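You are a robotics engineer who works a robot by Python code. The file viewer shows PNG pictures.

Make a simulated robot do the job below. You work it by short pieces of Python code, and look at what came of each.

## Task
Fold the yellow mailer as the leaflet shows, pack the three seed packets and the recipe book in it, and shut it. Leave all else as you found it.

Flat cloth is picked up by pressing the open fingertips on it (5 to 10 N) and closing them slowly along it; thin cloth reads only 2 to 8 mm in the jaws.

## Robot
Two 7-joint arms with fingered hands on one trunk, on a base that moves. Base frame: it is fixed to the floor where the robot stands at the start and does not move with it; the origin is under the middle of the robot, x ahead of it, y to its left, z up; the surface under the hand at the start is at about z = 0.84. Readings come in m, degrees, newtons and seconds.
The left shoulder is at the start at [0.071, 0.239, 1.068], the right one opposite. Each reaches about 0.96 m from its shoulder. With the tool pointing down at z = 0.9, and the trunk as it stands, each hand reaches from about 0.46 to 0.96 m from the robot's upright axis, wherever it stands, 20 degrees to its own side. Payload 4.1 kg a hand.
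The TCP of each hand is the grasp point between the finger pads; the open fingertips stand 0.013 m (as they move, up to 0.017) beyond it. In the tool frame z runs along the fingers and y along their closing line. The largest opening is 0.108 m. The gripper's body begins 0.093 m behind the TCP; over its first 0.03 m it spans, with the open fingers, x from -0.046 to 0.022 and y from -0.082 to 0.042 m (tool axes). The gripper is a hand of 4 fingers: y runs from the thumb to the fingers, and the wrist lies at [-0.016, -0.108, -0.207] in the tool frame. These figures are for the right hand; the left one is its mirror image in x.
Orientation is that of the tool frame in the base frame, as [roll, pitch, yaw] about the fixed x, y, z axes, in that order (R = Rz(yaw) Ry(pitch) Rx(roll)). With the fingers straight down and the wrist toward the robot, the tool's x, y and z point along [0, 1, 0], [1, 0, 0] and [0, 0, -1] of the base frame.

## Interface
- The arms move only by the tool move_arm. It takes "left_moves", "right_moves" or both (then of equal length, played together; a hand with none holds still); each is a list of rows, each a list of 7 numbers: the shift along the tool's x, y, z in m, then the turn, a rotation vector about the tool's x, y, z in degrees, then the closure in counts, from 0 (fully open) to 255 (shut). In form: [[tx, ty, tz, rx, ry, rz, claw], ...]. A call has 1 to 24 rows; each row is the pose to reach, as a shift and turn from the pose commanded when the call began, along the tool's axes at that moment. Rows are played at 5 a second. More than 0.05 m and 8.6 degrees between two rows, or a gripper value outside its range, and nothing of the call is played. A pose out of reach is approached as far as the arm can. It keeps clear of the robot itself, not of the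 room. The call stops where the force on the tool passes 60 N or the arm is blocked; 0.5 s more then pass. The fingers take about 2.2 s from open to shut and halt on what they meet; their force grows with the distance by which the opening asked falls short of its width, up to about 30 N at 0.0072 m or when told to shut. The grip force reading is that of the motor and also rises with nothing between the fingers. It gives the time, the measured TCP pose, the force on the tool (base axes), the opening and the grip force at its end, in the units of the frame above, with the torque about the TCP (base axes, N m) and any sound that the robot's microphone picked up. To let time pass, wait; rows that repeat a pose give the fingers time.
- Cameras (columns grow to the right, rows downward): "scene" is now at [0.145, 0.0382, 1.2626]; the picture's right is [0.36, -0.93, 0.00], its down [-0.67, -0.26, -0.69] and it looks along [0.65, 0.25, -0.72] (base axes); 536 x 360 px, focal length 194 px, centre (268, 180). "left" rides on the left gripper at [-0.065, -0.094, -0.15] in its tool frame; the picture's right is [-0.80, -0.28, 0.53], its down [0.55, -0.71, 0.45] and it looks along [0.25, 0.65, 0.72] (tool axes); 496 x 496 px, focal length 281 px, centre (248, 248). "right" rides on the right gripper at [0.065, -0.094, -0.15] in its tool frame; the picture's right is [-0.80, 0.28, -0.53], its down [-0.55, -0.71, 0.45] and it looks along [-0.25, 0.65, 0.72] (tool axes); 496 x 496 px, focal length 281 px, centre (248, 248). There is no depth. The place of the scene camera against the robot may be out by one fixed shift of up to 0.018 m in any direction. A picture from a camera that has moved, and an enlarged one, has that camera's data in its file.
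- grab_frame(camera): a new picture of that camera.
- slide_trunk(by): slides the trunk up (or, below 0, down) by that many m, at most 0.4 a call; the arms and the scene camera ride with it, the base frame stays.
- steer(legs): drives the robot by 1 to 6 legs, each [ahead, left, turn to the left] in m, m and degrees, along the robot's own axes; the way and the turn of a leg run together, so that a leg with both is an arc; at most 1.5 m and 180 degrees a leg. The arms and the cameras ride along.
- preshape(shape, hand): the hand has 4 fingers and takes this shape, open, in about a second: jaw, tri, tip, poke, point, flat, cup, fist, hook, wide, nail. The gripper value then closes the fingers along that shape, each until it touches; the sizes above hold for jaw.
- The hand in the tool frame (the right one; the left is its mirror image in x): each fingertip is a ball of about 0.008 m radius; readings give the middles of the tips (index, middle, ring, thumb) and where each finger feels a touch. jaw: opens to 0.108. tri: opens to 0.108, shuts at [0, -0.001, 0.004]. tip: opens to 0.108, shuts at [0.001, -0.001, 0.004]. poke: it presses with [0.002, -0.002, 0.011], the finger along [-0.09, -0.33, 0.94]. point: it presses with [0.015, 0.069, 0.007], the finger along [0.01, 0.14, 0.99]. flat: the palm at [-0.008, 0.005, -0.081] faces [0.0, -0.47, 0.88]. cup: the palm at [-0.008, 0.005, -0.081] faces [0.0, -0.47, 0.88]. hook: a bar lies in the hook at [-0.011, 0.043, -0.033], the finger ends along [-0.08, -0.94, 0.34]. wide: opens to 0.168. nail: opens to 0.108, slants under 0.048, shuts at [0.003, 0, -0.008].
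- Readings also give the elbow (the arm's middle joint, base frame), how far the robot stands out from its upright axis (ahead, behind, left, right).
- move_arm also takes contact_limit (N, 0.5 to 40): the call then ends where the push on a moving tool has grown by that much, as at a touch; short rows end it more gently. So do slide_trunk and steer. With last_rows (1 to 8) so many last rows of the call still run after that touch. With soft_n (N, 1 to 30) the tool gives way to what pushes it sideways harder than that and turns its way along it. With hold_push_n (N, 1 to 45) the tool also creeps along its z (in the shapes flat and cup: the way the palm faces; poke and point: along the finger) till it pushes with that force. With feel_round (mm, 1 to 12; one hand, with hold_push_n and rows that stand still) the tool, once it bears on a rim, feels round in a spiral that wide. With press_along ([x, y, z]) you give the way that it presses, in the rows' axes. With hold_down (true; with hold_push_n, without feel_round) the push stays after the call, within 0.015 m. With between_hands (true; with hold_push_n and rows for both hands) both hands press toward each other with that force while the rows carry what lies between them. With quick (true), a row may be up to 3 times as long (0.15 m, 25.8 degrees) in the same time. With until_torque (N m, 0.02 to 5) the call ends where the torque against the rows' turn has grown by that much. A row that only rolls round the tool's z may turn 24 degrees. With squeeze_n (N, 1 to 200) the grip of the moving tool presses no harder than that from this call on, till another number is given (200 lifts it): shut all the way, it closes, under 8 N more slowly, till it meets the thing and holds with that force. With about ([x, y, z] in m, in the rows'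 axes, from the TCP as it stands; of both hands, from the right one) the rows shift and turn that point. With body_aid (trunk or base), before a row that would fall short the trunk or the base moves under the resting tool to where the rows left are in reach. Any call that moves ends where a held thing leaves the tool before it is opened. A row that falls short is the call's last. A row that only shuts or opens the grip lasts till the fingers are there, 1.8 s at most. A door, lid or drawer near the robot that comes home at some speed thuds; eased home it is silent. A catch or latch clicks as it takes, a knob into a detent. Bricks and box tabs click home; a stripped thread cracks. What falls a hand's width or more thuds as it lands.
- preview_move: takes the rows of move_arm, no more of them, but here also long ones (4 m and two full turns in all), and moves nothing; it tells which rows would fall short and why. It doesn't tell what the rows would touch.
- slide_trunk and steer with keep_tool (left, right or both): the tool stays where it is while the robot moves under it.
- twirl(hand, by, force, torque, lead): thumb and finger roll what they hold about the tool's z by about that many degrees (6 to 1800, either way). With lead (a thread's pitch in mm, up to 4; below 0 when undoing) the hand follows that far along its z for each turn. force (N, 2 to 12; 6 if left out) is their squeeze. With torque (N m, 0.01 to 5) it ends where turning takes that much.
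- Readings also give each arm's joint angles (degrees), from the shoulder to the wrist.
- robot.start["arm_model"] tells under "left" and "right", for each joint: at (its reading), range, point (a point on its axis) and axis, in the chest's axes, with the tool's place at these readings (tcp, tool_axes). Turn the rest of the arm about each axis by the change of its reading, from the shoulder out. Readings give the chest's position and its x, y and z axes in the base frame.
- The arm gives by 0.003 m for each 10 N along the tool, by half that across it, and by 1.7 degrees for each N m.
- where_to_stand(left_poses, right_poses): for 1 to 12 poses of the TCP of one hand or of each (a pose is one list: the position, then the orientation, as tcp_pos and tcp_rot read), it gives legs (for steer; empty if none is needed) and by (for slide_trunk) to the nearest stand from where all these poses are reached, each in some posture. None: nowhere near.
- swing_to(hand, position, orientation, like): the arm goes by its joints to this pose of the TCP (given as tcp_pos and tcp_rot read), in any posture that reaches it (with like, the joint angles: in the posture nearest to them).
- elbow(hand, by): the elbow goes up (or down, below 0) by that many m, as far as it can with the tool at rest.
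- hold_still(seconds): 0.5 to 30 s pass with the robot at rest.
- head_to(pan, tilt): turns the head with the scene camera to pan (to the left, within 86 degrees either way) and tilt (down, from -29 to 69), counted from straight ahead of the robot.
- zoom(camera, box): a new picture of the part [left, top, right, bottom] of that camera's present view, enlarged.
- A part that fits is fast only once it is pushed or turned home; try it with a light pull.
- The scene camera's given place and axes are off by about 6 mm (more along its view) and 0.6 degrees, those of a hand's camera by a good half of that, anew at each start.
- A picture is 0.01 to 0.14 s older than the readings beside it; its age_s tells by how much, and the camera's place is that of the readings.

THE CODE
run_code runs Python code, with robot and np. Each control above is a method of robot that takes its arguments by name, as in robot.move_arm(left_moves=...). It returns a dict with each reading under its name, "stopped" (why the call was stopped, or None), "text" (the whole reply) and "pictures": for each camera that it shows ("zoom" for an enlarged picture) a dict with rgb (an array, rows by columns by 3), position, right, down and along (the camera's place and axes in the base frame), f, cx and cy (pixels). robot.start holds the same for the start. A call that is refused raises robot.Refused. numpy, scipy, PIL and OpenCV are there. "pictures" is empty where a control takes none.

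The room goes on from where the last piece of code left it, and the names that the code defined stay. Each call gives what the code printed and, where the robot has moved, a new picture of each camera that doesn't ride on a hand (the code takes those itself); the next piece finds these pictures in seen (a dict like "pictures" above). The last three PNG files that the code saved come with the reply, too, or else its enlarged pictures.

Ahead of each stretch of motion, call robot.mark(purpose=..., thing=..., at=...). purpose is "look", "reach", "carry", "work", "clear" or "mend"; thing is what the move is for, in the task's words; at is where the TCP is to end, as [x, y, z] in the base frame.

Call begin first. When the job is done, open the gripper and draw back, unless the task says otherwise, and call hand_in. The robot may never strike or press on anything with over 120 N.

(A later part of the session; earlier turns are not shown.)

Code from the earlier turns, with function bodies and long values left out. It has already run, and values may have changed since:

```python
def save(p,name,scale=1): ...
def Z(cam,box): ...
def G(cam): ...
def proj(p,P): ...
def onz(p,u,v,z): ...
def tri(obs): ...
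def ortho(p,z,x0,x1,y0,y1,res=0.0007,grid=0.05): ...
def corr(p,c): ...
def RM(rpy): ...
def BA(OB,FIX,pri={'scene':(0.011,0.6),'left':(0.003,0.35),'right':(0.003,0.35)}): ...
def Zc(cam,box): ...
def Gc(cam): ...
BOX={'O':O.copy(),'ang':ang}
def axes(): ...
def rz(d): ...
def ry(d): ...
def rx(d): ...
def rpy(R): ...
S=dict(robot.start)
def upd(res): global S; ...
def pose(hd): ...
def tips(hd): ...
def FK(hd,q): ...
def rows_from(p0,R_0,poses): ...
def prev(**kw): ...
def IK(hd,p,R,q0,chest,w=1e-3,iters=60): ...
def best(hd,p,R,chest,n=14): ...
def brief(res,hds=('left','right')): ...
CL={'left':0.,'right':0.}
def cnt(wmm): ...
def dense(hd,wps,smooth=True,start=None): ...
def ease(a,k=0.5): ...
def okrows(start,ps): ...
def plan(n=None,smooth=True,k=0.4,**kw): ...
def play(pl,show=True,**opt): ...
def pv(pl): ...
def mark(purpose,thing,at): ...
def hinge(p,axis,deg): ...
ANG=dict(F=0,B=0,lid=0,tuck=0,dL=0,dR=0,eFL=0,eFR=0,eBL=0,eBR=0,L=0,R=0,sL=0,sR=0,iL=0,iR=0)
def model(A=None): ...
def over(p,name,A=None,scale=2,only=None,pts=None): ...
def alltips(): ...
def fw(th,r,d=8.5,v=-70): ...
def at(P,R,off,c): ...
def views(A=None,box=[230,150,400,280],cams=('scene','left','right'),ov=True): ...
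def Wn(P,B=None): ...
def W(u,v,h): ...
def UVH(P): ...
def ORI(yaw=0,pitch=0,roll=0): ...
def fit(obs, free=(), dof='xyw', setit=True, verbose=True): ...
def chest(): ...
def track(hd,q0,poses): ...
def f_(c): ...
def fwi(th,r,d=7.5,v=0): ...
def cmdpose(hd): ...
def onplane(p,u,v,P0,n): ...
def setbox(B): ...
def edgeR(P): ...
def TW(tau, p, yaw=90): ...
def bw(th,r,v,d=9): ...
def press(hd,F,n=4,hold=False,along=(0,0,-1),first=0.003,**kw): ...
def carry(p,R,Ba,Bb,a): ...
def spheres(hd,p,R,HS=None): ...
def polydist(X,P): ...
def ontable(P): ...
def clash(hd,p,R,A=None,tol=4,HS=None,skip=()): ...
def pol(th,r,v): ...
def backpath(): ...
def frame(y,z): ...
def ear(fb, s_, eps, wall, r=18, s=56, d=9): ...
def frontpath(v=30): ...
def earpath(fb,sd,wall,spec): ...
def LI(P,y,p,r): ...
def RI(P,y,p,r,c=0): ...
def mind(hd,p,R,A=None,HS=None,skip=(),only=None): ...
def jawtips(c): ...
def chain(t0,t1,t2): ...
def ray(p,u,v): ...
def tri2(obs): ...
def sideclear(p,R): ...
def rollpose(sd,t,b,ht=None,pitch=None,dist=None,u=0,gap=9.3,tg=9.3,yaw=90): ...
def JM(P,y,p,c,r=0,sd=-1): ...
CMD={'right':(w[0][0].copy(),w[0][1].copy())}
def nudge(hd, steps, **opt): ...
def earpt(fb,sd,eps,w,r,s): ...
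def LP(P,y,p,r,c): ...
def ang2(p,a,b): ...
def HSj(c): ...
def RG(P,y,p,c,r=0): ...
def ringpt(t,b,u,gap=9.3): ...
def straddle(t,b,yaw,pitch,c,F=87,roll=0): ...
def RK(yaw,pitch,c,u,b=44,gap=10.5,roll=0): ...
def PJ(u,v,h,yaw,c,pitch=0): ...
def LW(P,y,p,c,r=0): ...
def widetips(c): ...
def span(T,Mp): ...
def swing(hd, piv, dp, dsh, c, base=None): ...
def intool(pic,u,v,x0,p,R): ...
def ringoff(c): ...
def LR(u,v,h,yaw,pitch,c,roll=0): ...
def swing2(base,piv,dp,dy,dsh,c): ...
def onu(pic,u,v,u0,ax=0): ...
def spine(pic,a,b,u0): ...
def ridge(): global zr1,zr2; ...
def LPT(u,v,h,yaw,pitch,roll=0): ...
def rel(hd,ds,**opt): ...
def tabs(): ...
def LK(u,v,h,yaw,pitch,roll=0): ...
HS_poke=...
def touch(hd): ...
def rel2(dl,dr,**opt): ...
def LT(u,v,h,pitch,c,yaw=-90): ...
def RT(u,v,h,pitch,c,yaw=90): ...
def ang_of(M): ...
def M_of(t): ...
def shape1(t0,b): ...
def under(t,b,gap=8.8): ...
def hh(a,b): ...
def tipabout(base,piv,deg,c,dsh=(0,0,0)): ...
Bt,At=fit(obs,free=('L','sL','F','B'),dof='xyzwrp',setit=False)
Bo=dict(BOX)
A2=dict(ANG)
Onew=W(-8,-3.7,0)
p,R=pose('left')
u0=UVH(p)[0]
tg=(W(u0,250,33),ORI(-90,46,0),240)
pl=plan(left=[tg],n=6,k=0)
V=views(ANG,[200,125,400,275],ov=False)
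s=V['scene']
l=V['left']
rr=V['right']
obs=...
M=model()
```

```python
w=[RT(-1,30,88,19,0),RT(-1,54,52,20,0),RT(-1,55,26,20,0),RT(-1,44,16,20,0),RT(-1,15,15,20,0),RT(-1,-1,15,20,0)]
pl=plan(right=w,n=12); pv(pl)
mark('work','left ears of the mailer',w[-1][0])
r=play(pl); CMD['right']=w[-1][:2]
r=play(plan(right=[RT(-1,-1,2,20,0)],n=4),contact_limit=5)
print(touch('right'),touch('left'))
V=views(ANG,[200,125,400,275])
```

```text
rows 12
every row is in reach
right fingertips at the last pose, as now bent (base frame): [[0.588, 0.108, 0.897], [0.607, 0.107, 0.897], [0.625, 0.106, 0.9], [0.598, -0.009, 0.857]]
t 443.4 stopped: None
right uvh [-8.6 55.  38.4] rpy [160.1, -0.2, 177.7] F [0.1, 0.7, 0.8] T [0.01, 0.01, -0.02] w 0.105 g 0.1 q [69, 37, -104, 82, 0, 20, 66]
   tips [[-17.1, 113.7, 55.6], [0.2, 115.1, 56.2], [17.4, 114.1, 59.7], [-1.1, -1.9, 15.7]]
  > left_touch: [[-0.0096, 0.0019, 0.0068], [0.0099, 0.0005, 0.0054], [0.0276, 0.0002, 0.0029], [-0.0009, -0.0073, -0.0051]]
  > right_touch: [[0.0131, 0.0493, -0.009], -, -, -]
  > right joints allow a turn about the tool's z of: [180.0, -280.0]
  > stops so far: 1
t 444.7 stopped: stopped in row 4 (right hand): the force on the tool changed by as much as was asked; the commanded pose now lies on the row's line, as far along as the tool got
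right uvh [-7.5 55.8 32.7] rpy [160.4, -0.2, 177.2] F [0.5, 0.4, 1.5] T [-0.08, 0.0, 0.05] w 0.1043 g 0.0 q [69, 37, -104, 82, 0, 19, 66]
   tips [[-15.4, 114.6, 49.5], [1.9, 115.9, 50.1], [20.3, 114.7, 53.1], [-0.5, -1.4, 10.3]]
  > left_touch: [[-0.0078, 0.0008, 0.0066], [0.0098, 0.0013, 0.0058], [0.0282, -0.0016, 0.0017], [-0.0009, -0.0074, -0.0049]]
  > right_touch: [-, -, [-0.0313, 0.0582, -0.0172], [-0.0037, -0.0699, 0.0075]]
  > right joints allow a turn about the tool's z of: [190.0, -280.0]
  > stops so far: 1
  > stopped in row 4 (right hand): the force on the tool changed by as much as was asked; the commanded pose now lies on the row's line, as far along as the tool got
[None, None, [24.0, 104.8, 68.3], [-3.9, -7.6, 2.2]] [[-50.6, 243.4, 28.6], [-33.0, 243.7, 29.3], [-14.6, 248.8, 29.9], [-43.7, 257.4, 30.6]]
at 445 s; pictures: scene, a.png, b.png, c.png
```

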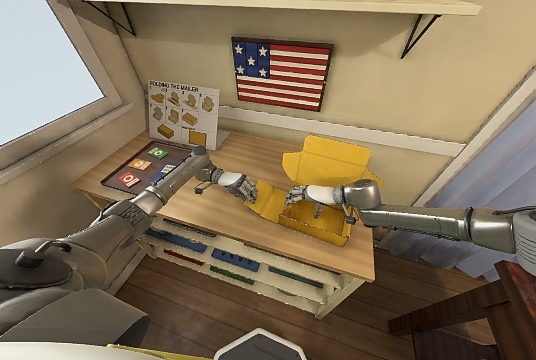

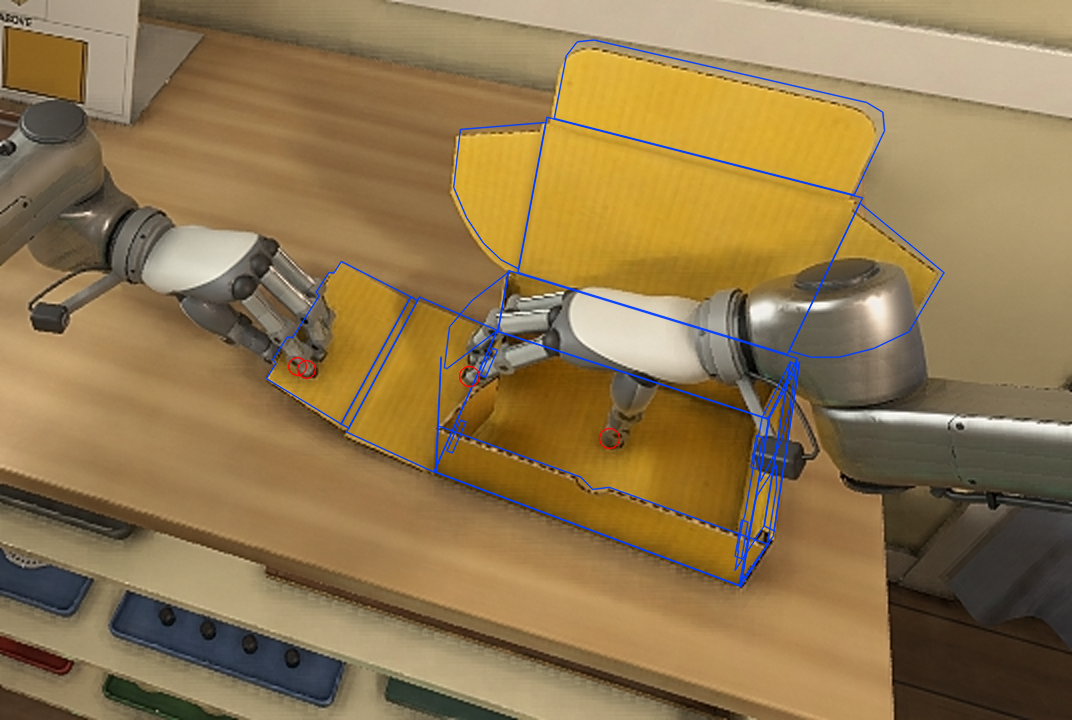

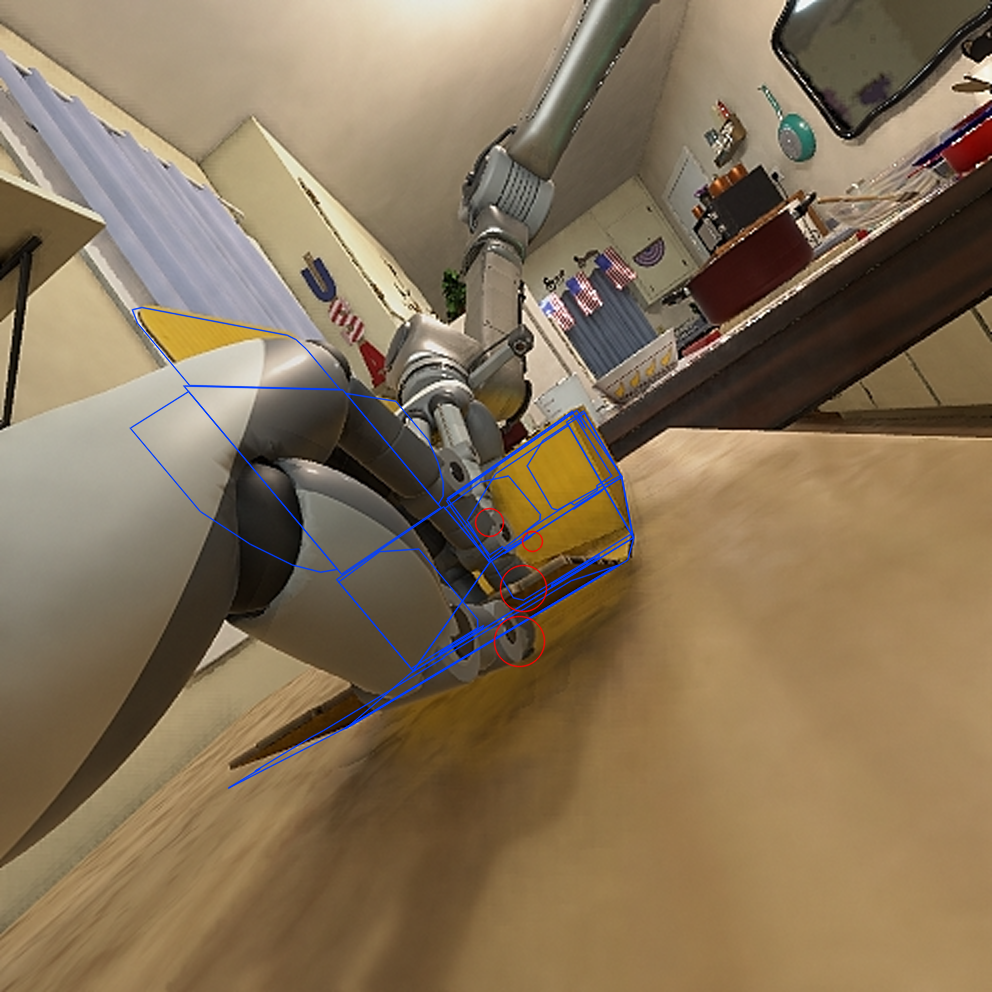

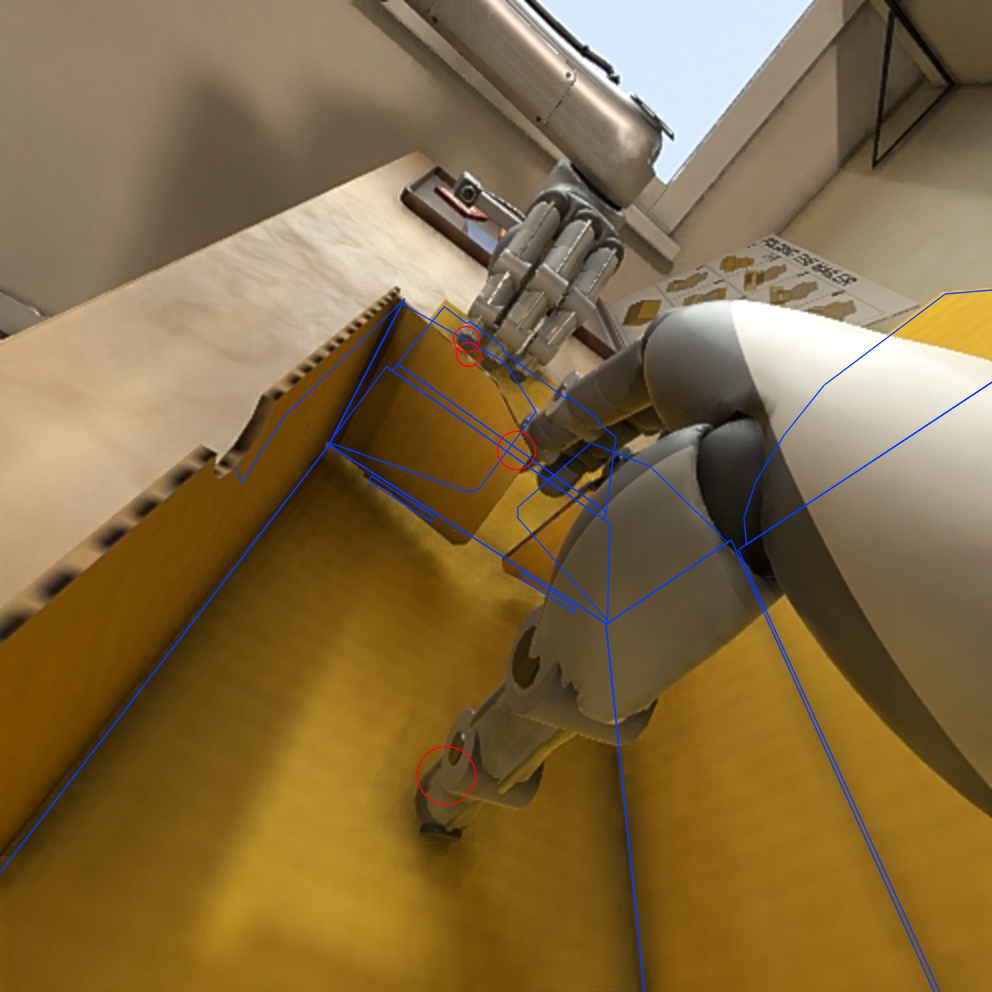

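```python
r=rel('right',[(0,0,-3),(0,0,-5.5)])
def arcL(a,pt,rad=134,c=255,u=-41): return (W(u,118+rad*np.cos(np.radians(a)),-1+rad*np.sin(np.radians(a))),ORI(-90,pt,0),c)
w=[arcL(25,43,135),arcL(35,39),arcL(45,34),arcL(55,29),arcL(65,23),arcL(75,16)]
mark('work','left side wall of the mailer',arcL(95,2)[0])
r=play(plan(left=w,n=10)); brief(r,('right',)); CMD['left']=w[-1][:2]
print(touch('right'),touch('left'))
A_=dict(ANG); A_.update(L=64,sL=13,iL=12,eFL=95,eBL=100)
V=views(A_,[220,125,400,275])
```

```text
t 445.6 stopped: None
right uvh [-7.8 55.6 32.4] rpy [160.4, 0.1, 177.2] F [-0.6, 0.9, 11.2] T [-0.62, 0.01, -0.04] w 0.1052 g 0.0 q [69, 36, -104, 82, 0, 19, 66]
   tips [[-15.8, 114.5, 49.2], [1.5, 115.8, 49.9], [19.9, 114.6, 52.9], [-0.6, -1.5, 10.1]]
  > left_touch: [[-0.0077, 0.0006, 0.0067], [0.0093, 0.001, 0.0045], [0.0278, 0.0004, 0.0032], [-0.0009, -0.0071, -0.005]]
  > right_touch: [[0.013, 0.0478, -0.015], -, [-0.032, 0.0576, -0.0176], [-0.0042, -0.0699, 0.0076]]
  > right joints allow a turn about the tool's z of: [190.0, -280.0]
  > stops so far: 1
t 448.2 stopped: None
left uvh [-40.6 152.3 129.6] rpy [164.1, 0.3, -3.0] F [-1.0, 1.3, 2.3] T [0.05, -0.02, -0.04] w 0.0015 g 7.8 q [36, 49, -32, 107, 101, -69, -49]
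   tips [[-50.3, 146.4, 126.9], [-31.4, 145.4, 127.3], [-12.5, 146.7, 130.9], [-41.3, 161.2, 124.4]]
  > left_touch: [[-0.0081, -0.0013, 0.0026], [0.0099, 0.0, 0.0028], [0.0278, 0.0, -0.0002], [-0.0013, -0.0035, 0.005]]
  > right_touch: [[0.0131, 0.0495, -0.0153], -, -, [-0.0035, -0.0697, 0.0082]]
  > left joints allow a turn about the tool's z of: [150.0, -130.0]
  > stops so far: 1
t 448.2 stopped: None
right uvh [-7.6 54.1 32.2] rpy [160.8, 0.1, 177.2] F [0.7, -2.4, 9.9] T [-0.72, -0.01, 0.0] w 0.1023 g 0.1 q [69, 36, -105, 82, 0, 19, 66]
   tips [[-16.8, 113.8, 49.4], [1.7, 114.3, 49.3], [20.1, 113.1, 52.3], [-0.3, -3.3, 11.2]]
  > left_touch: [[-0.0081, -0.0013, 0.0026], [0.0099, 0.0, 0.0028], [0.0278, 0.0, -0.0002], [-0.0013, -0.0035, 0.005]]
  > right_touch: [[0.0131, 0.0495, -0.0153], -, -, [-0.0035, -0.0697, 0.0082]]
  > left joints allow a turn about the tool's z of: [150.0, -130.0]
  > stops so far: 1
[[-20.7, 95.8, 62.9], None, None, [-4.0, -9.1, 1.5]] [[-48.7, 152.8, 126.8], [-30.7, 151.5, 126.9], [-12.8, 152.2, 129.6], [-41.9, 154.3, 123.8]]
at 448 s; pictures: scene, a.png, b.png, c.png
```

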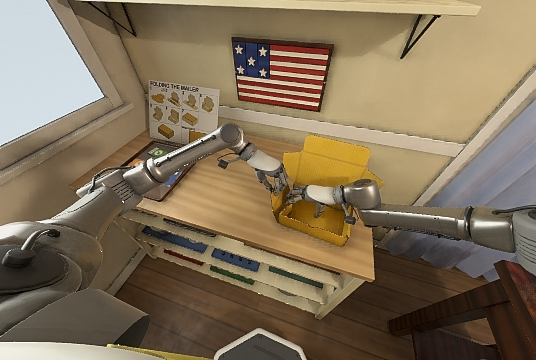

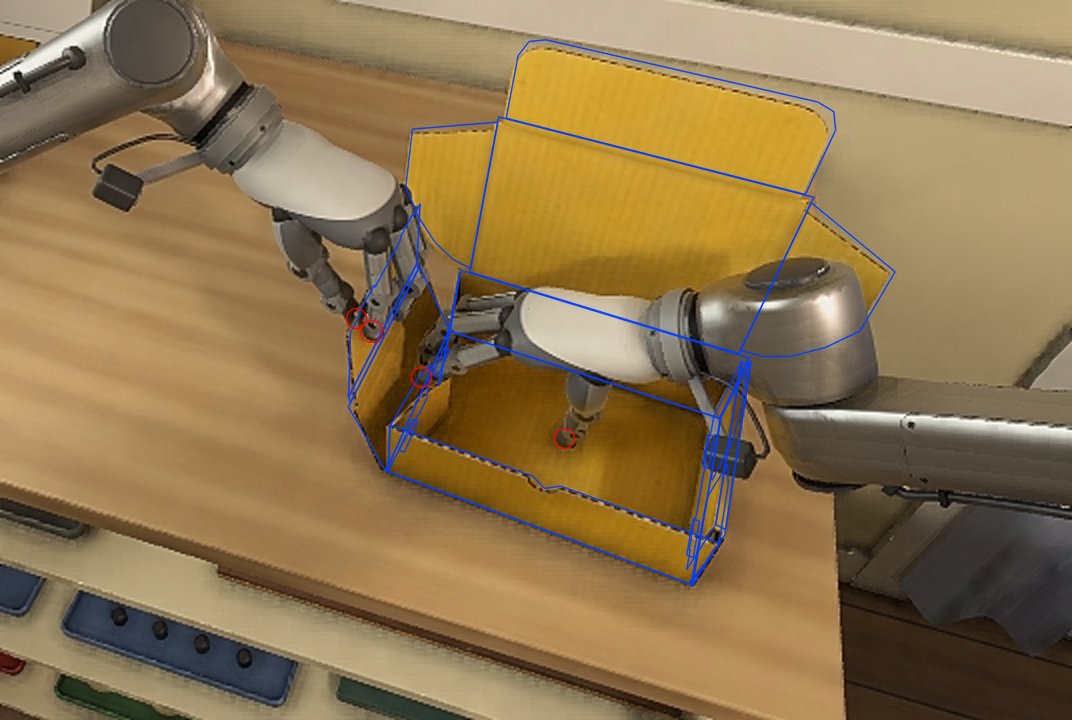

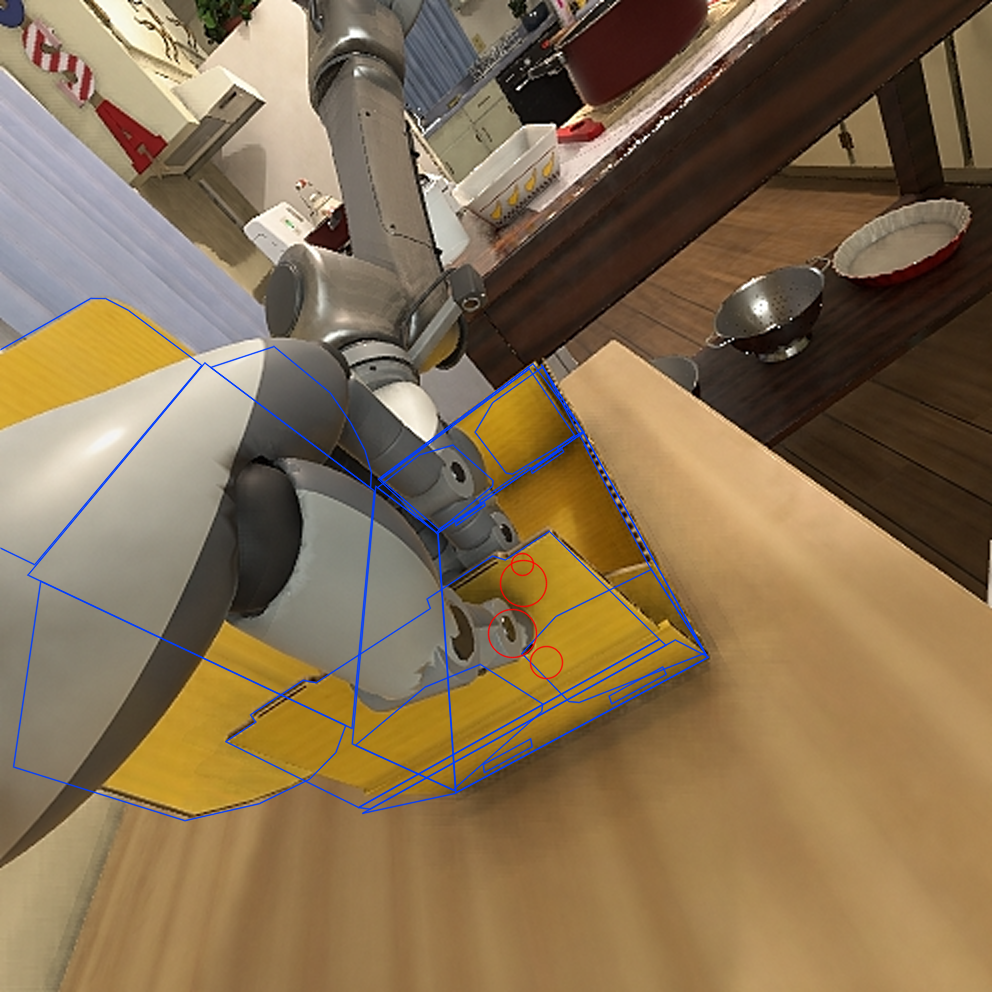

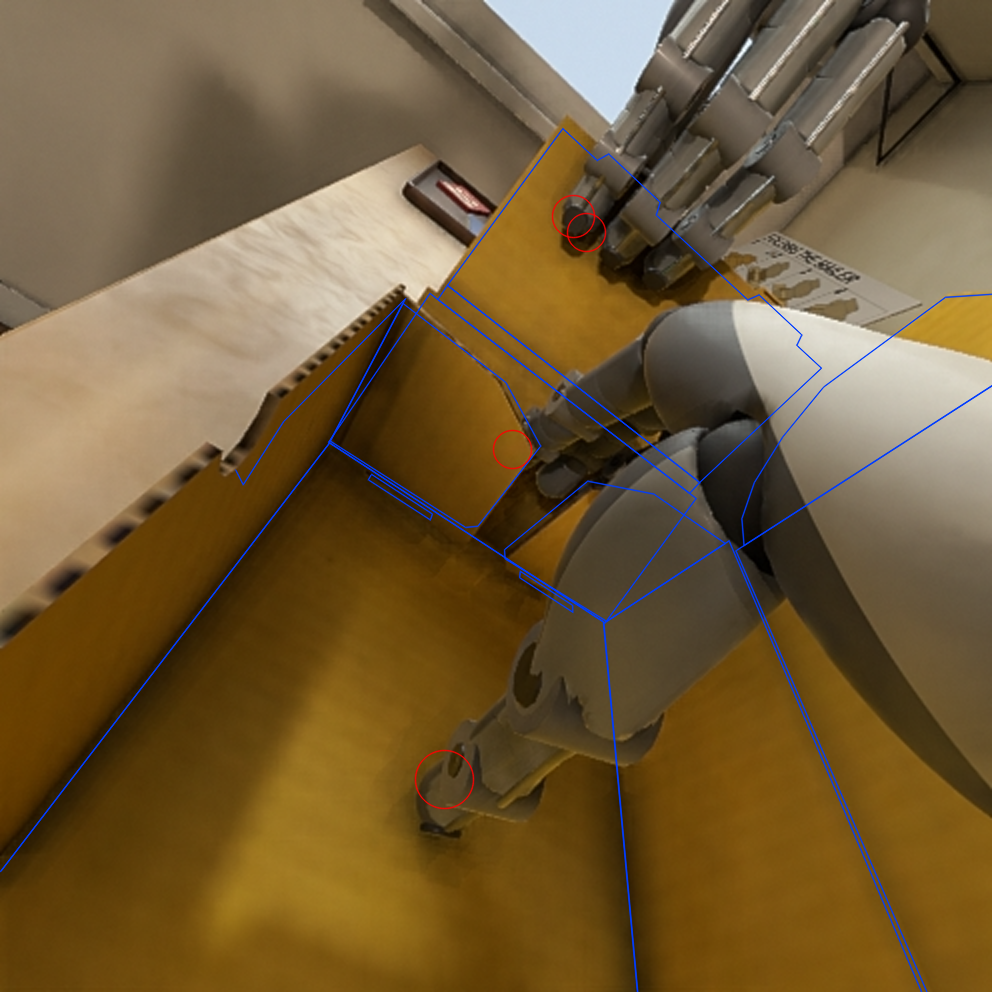

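```python
w=[arcL(85,9),arcL(94.5,3,133.5)]
r=play(plan(left=w,n=4)); brief(r,('right',)); print(touch('right'))
A_.update(L=84); over(Zc('scene',[270,150,370,250]),'a.png',A_,pts=alltips())
w=[arcL(80,14,134,255),arcL(65,25,135,255),arcL(53,35,136,235),arcL(44,43,138,205)]
r=play(plan(left=w,n=8)); CMD['left']=w[-1][:2]; print(touch('left'))
A_.update(L=40,sL=0,iL=0); s=Zc('scene',[220,125,400,275]); over(s,'b.png',A_,pts=alltips()); l=Gc('left'); over(l,'c.png',A_,pts=alltips())
```

```text
t 449.6 stopped: None
left uvh [-40.9 107.3 132.2] rpy [177.2, -0.2, -2.4] F [-1.6, 2.6, -1.2] T [0.05, 0.07, -0.05] w 0.0016 g 8.0 q [44, 45, -42, 112, 86, -72, -32]
   tips [[-50.6, 102.1, 128.1], [-31.1, 101.0, 129.8], [-12.9, 102.1, 131.6], [-42.7, 118.2, 128.9]]
  > left_touch: [[-0.0093, -0.0014, 0.0016], [0.0107, -0.0002, 0.0009], [0.0287, 0.0009, -0.0007], [-0.0007, -0.0053, 0.0044]]
  > right_touch: [[0.013, 0.042, -0.0155], [-0.0102, 0.0753, -0.0089], [-0.0324, 0.0567, -0.0175], [-0.005, -0.0692, 0.0085]]
  > left joints allow a turn about the tool's z of: [170.0, -110.0]
  > stops so far: 1
t 449.6 stopped: None
right uvh [-7.5 53.6 32.5] rpy [160.6, 0.2, 177.2] F [-0.5, -3.5, 12.2] T [-0.51, -0.01, -0.06] w 0.1032 g 0.0 q [69, 36, -104, 82, 0, 19, 66]
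   tips [[-15.6, 106.2, 45.5], [2.4, 113.1, 47.2], [20.5, 110.6, 53.3], [-1.0, -3.4, 10.7]]
  > left_touch: [[-0.0093, -0.0014, 0.0016], [0.0107, -0.0002, 0.0009], [0.0287, 0.0009, -0.0007], [-0.0007, -0.0053, 0.0044]]
  > right_touch: [[0.013, 0.042, -0.0155], [-0.0102, 0.0753, -0.0089], [-0.0324, 0.0567, -0.0175], [-0.005, -0.0692, 0.0085]]
  > left joints allow a turn about the tool's z of: [170.0, -110.0]
  > stops so far: 1
[[-20.5, 88.0, 61.0], [2.7, 121.6, 65.9], [24.8, 101.2, 68.0], [-2.4, -8.9, 1.5]]
t 452.1 stopped: None
left uvh [-42.4 217.3  93.9] rpy [136.6, -0.3, -2.5] F [0.9, -0.1, -0.2] T [-0.01, 0.02, 0.0] w 0.0206 g 0.1 q [25, 43, -16, 84, 126, -80, -80]
   tips [[-51.0, 201.9, 102.3], [-32.7, 201.9, 102.5], [-14.0, 204.2, 106.3], [-41.4, 230.3, 78.3]]
  > right_touch: [[0.0134, 0.0497, -0.016], -, [-0.0322, 0.057, -0.0177], [-0.0035, -0.0683, 0.0077]]
  > left joints allow a turn about the tool's z of: [110.0, -60.0]
  > stops so far: 1
[[-51.7, 217.1, 91.7], [-31.7, 216.8, 93.2], [-13.7, 217.2, 95.2], [-43.1, 218.1, 87.1]]
at 453 s; pictures: scene, a.png, b.png, c.png
```

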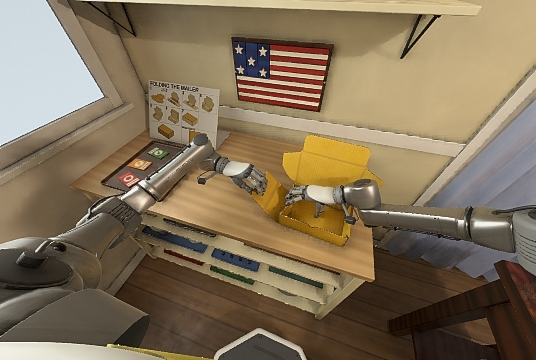

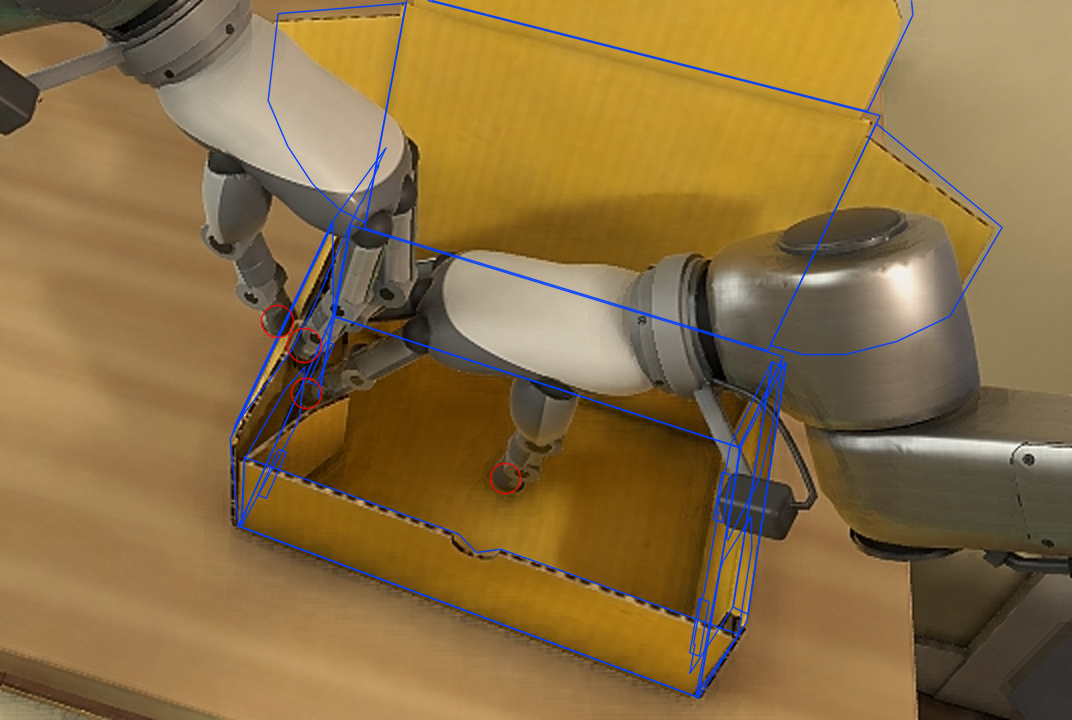

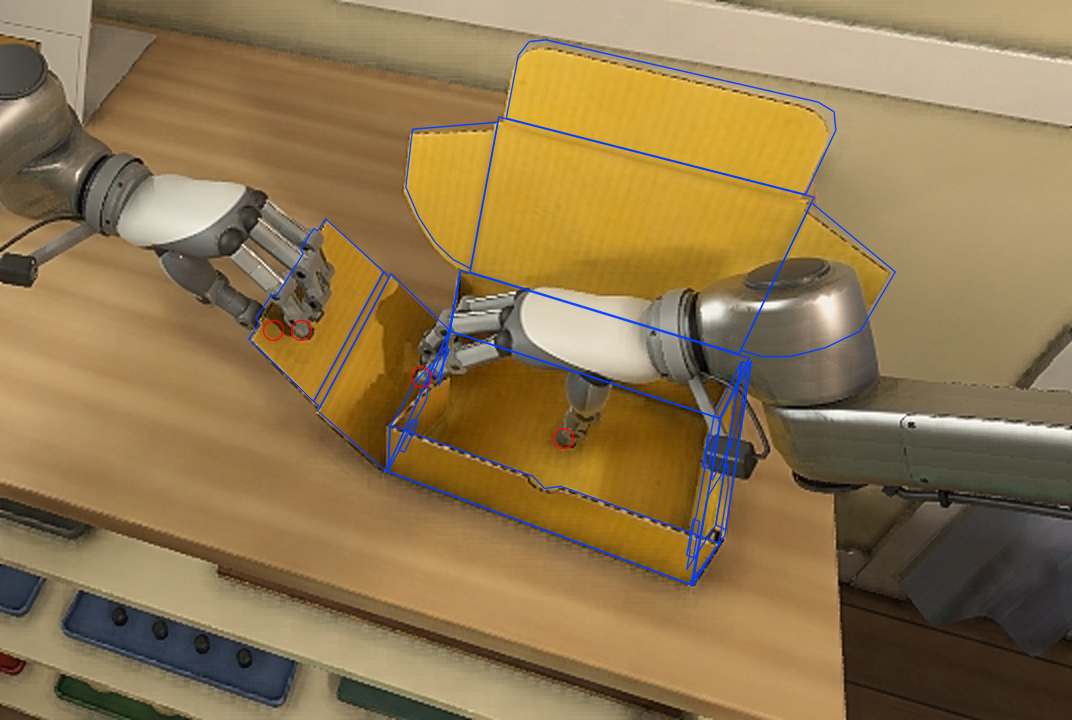

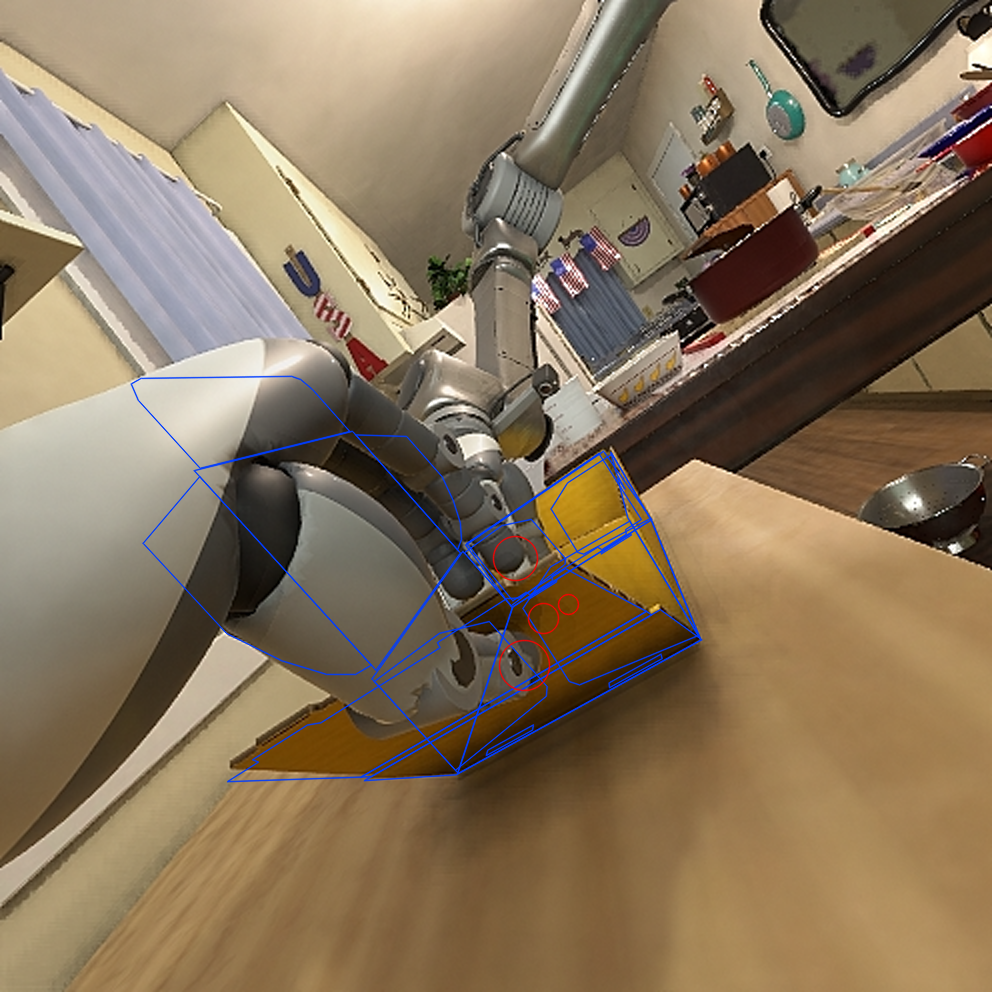

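```python
def LF(u,v,h,pitch,c,yaw=-90): return at(W(u,v,h),ORI(yaw,pitch,0),jawtips(c)[0]*np.array([-1,1,1]),c)
PKR=np.array([2.5,0,3.3])/1000
def RKp(u,v,h,yaw,pitch,roll=0): return at(W(u,v,h),ORI(yaw,pitch,roll),PKR,0)
uL=-30
wl=[LF(uL,228,125,45,198),LF(uL,257,119,48,178),LF(uL,257,94,50,160),LF(uL,235,74,50,150)]
hovK=RKp(8,-20,62,62,15)
wr=[RT(-1,4,24,20,0),RT(-1,14,50,20,0),RT(-3,-10,62,19,0,85),(hovK[0],hovK[1],0)]
pl=plan(left=wl,right=wr,n=10); pv(pl)
A0=dict(ANG); A0.update(L=41,sL=0,iL=0,eFL=86,eBL=86)
print([(round(mind('left',p_,R_,A0,HSj(c_))[0]),round(mind('right',p2,R2,A0,HSj(0))[0])) for (p_,R_,c_),(p2,R2,_) in zip(pl['left'],pl['right'])])
states=[((43,2,2),50,None,50,62),((50,11,10),49,None,50,62),((62,17,15),47,None,49,64),((74,21,19),46,None,48,70),((83,26,24),45,None,47,78),((86,38,36),45,48,None,None),((87,48,47),45,44,None,None),((88,53,62),45,40,None,None),((89,55,80),45,36,None,None),((90,55,98),46,32,None,None),((90,56,112),47,30,None,None)]
roll=[]
Rh=spheres('right',*RKp(8,-20,8,62,15)[:2],HS_poke)
for t,b,ht,pt,dist in states:
    P_,F_,pt_,d_=rollpose(1,t,b,ht=ht,pitch=pt,dist=dist,u=uL,gap=8.8,tg=9.3 if t[0]>=88 else 11)
    A_=dict(A0); A_.update(L=t[0],sL=t[1],iL=t[2],eFL=90,eBL=90); sp=spheres('left',*P_[:2],HSj(P_[2])); d={n:x for n,x,_ in sp}
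    print(t,F_,pt_,d_,round(P_[2]),'th',np.round(d['thtip'][1:]),'wr',round(d['wrist'][2]),[x for x in clash('left',*P_[:2],A_,2,HSj(P_[2]),skip=('ixtip','mdtip','rgtip'))],hh(sp,Rh))
    roll.append(P_)
print(clash('right',*RKp(8,-20,8,62,15)[:2],A0,12,HS_poke,skip=('ixtip',)))
```

```text
rows 10
every row is in reach
left fingertips at the last pose, as now bent (base frame): [[0.564, 0.238, 0.906], [0.583, 0.237, 0.906], [0.601, 0.239, 0.91], [0.576, 0.263, 0.878]]
right fingertips at the last pose, as now bent (base frame): [[0.631, 0.028, 0.914], [0.648, 0.018, 0.913], [0.662, 0.008, 0.917], [0.584, -0.083, 0.883]]
[(5, -4), (5, 11), (14, 24), (15, 33), (20, 42), (16, 38), (16, 31), (18, 25), (16, 20), (12, 16)]
(43, 2, 2) [101.  86.] 50 62 147 th [260.  40.] wr 116 [] (219, 'rgtip', 'mdPIP')
(50, 11, 10) [ 77. 107.] 50 62 147 th [236.  61.] wr 136 [] (198, 'mdtip', 'ixMCP')
(62, 17, 15) [ 43. 120.] 49 64 142 th [204.  73.] wr 153 [] (166, 'mdtip', 'ixMCP')
(74, 21, 19) [ 10. 125.] 48 70 128 th [176.  74.] wr 160 [] (134, 'mdtip', 'ixMCP')
(83, 26, 24) [-17. 120.] 47 78 108 th [155.  64.] wr 156 [] (107, 'rgtip', 'ixMCP')
(86, 38, 36) [-38. 104.] 47 78 108 th [135.  48.] wr 141 [] (85, 'rgtip', 'ixMCP')
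(87, 48, 47) [-46.  87.] 36 74 117 th [133.  45.] wr 173 [] (77, 'rgtip', 'ixMCP')
(88, 53, 62) [-48.  70.] 27 66 137 th [130.  42.] wr 194 [] (74, 'rgtip', 'ixPIP')
(89, 55, 80) [-43.  54.] 19 56 161 th [129.  38.] wr 211 [] (77, 'rgtip', 'ixPIP')
(90, 55, 98) [-34.  42.] 12 45 187 th [128.  34.] wr 221 [] (81, 'rgPIP', 'ixMCP')
(90, 56, 112) [-24.  35.] 7 34 214 th [128.  32.] wr 228 [] (84, 'rgPIP', 'ixMCP')
[]
at 453 s; pictures: scene
```

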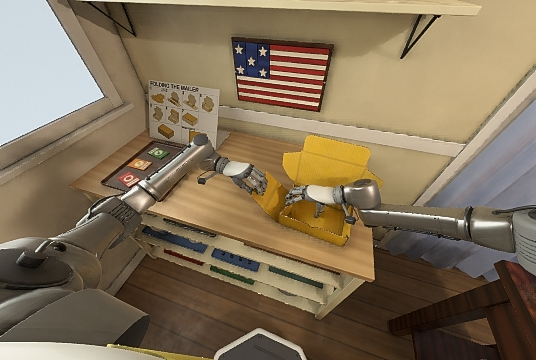

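```python
mark('reach','left side wall of the mailer',wl[-1][0])
r=play(pl); CMD['left']=wl[-1][:2]
if not r['stopped']:
    r=upd(robot.preshape(shape='poke',hand='right')); CL['right']=0
    mark('work','floor of the mailer',RKp(8,-20,8,62,15)[0])
    r=play(plan(right=[RKp(8,-20,15,62,15)],n=3),show=False)
    r=play(plan(right=[RKp(8,-20,2,62,15)],n=3),contact_limit=5)
V=views(A0,[220,125,400,275])
```

```text
t 455.3 stopped: None
left uvh [-38.9 257.5  54. ] rpy [130.1, 0.1, -2.8] F [-0.2, -0.2, -0.6] T [-0.01, -0.02, 0.02] w 0.0443 g 0.0 q [27, 40, -14, 65, 130, -92, -92]
   tips [[-48.0, 235.3, 73.9], [-29.1, 235.2, 74.3], [-10.3, 237.4, 77.7], [-37.0, 274.6, 29.1]]
right uvh [  8.8 -22.   61.3] rpy [164.4, -0.8, 148.9] F [-0.8, -0.8, 0.5] T [0.02, -0.01, -0.01] w 0.1046 g 0.1 q [66, 50, -100, 102, 0, -12, 77]
   tips [[30.6, 34.2, 74.1], [46.3, 27.0, 73.8], [61.3, 18.8, 78.5], [-12.8, -76.7, 42.7]]
  > left joints allow a turn about the tool's z of: [90.0, -80.0]
  > right joints allow a turn about the tool's z of: [150.0, -300.0]
  > stops so far: 1
t 459.2 stopped: stopped in row 3 (right hand): the force on the tool changed by as much as was asked; the commanded pose now lies on the row's line, as far along as the tool got
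right uvh [ 10.8 -23.8  12.1] rpy [164.9, 0.3, 149.1] F [0.1, 0.4, 1.1] T [0.04, 0.0, -0.01] w 0.0001 g 0.1 q [59, 46, -97, 96, -2, -10, 74]
   tips [[8.6, -22.7, 8.4], [11.2, -44.2, 61.1], [22.7, -57.4, 67.9], [-2.1, -33.7, 53.9]]
  > right_touch: [[0.0054, 0.0021, 0.0113], -, -, -]
  > right joints allow a turn about the tool's z of: [160.0, -300.0]
  > stops so far: 1
  > stopped in row 3 (right hand): the force on the tool changed by as much as was asked; the commanded pose now lies on the row's line, as far along as the tool got
at 459 s; pictures: scene, a.png, b.png, c.png
```

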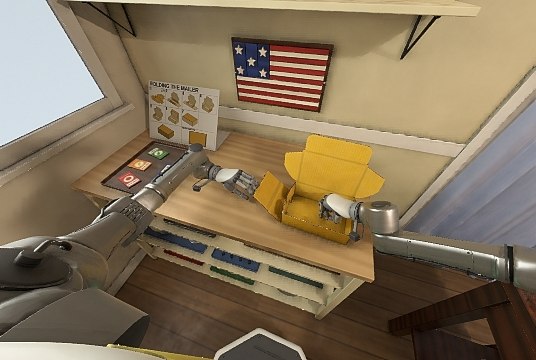

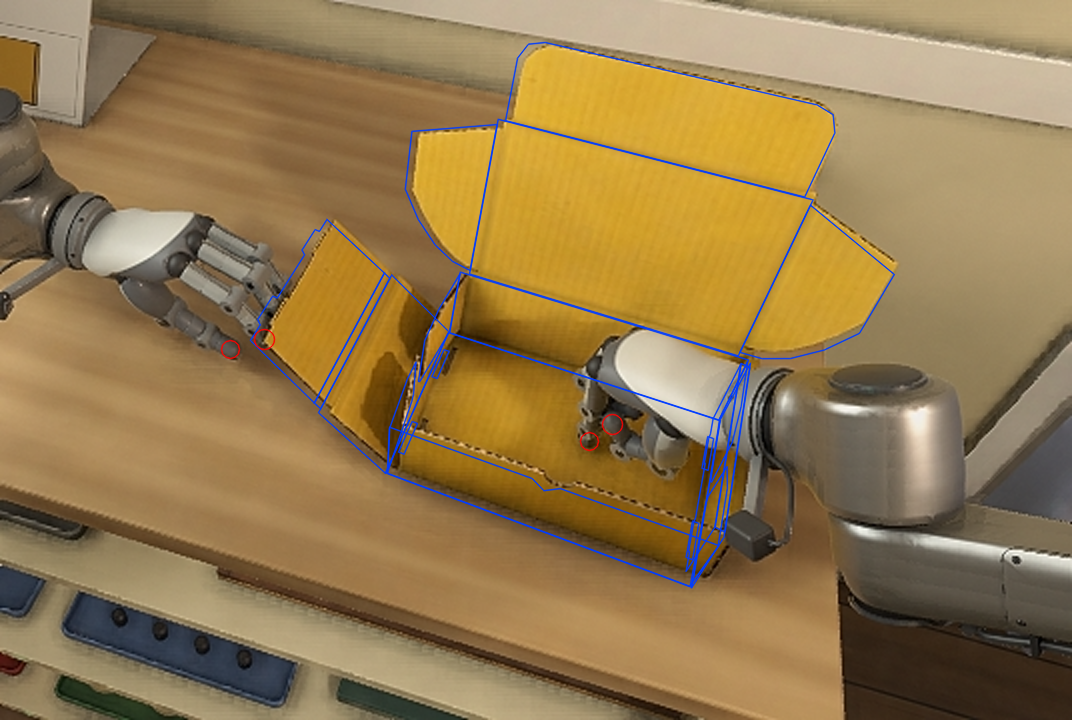

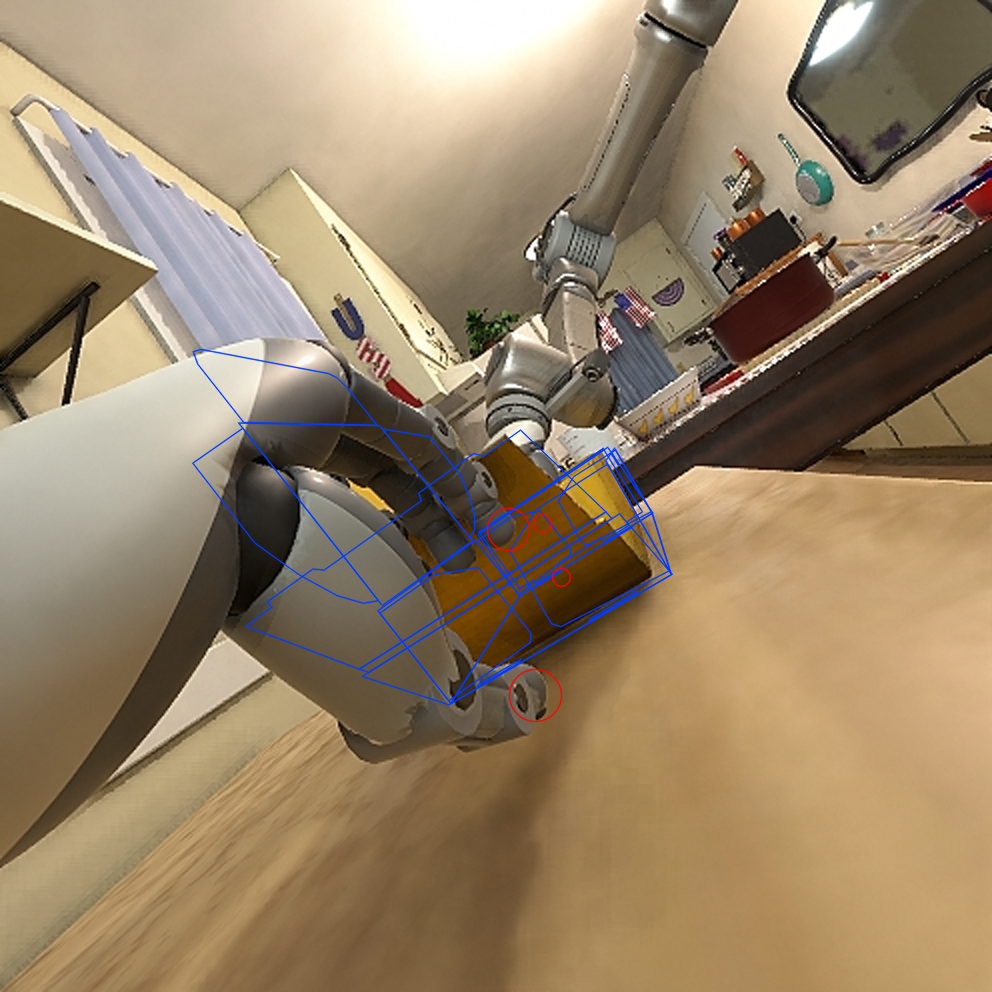

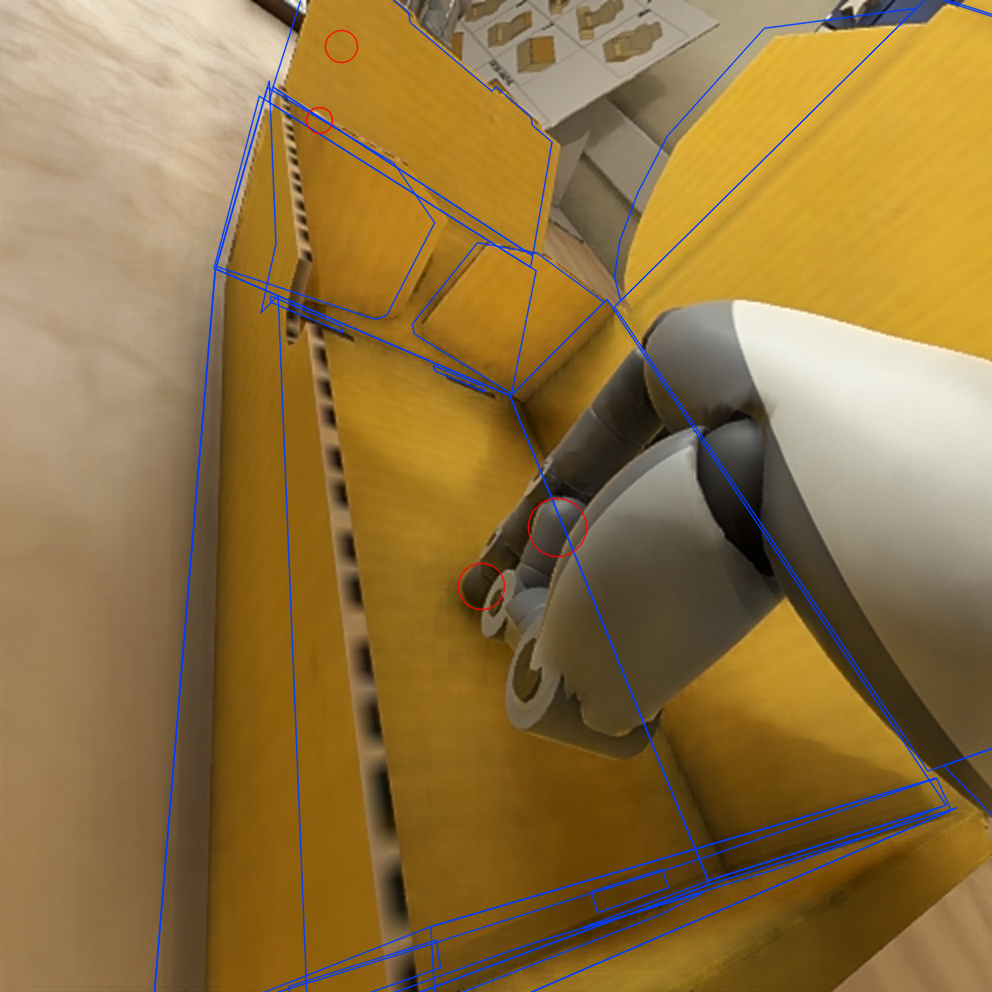

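```python
s=V['scene']
obs=[(s,708,576,'base',0),(s,727,531,'F',1),(s,576,483,'F',2),(s,540,470,'F',4),(s,403,427,'F',5),(s,419,134,'dL',5),(s,506,122,'lid',2),(s,815,194,'lid',1),(s,897,265,'dR',5),(s,263,340,'iL',1),(s,334,221,'iL',10),(s,397,467,'base',3)]
ANG.update(L=41,sL=0,iL=0,eFL=88,eBL=88)
fit(obs,free=('L','F','B'),dof='xyw')
roll=[rollpose(1,t,b,ht=ht,pitch=pt,dist=dist,u=uL,gap=8.8,tg=9.3 if t[0]>=88 else 11)[0] for t,b,ht,pt,dist in states]
r=rel('right',[(0,0,-4),(0,0,-8)])
mark('work','left side wall of the mailer',roll[6][0])
r=play(plan(left=roll[:5],n=11)); brief(r,('right',)); CMD['left']=roll[4][:2]; print(touch('left'))
A_=dict(ANG); A_.update(L=83,sL=26,iL=24)
V=views(A_,[250,140,390,260])
```

```text
O [ 0.6096 -0.0121  0.8415] rpy [ 0.      0.     -1.1046] {'L': np.float64(41.7), 'F': np.float64(85.3), 'B': np.float64(86.2)} res [3. 6. 2. 6. 3. 4. 5. 3. 2. 1. 4. 3.]
t 460.1 stopped: None
right uvh [  0.  -19.3  11.6] rpy [164.5, 0.3, 149.1] F [-0.7, -1.6, 17.2] T [0.12, 0.04, 0.0] w 0.0001 g 0.1 q [59, 46, -97, 95, -2, -10, 74]
   tips [[-2.4, -17.9, 8.6], [-0.3, -39.9, 60.5], [10.8, -53.5, 67.3], [-13.4, -29.4, 52.4]]
  > right_touch: [[0.0061, 0.0037, 0.0104], -, -, -]
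  > right joints allow a turn about the tool's z of: [140.0, -300.0]
  > stops so far: 1
t 462.8 stopped: None
left uvh [-39.5 131.   94.4] rpy [132.9, -0.2, -1.2] F [0.4, 2.9, 0.5] T [-0.09, -0.02, -0.01] w 0.0617 g 0.1 q [25, 36, -19, 89, 122, -70, -77]
   tips [[-48.3, 103.0, 119.5], [-31.2, 100.6, 121.2], [-13.2, 104.1, 122.6], [-34.5, 154.2, 64.1]]
  > left_touch: [[-0.0128, 0.0397, 0.012], [0.0141, 0.0407, 0.0127], -, -]
  > right_touch: [[0.0048, 0.0031, 0.0113], -, -, -]
  > left joints allow a turn about the tool's z of: [120.0, -50.0]
  > stops so far: 1
t 462.8 stopped: None
right uvh [ -1.1 -18.1  11.6] rpy [164.5, 0.2, 149.2] F [-0.9, -2.4, 17.7] T [0.13, -0.03, 0.03] w 0.0001 g 0.0 q [59, 46, -97, 95, -2, -10, 74]
   tips [[-2.3, -16.2, 8.4], [-1.4, -38.8, 60.5], [9.8, -52.3, 67.2], [-14.0, -27.2, 53.3]]
  > left_touch: [[-0.0128, 0.0397, 0.012], [0.0141, 0.0407, 0.0127], -, -]
  > right_touch: [[0.0048, 0.0031, 0.0113], -, -, -]
  > left joints allow a turn about the tool's z of: [120.0, -50.0]
  > stops so far: 1
[[-52.4, 95.2, 115.3], [-25.5, 93.9, 115.6], None, None]
at 463 s; pictures: scene, a.png, b.png, c.png
```

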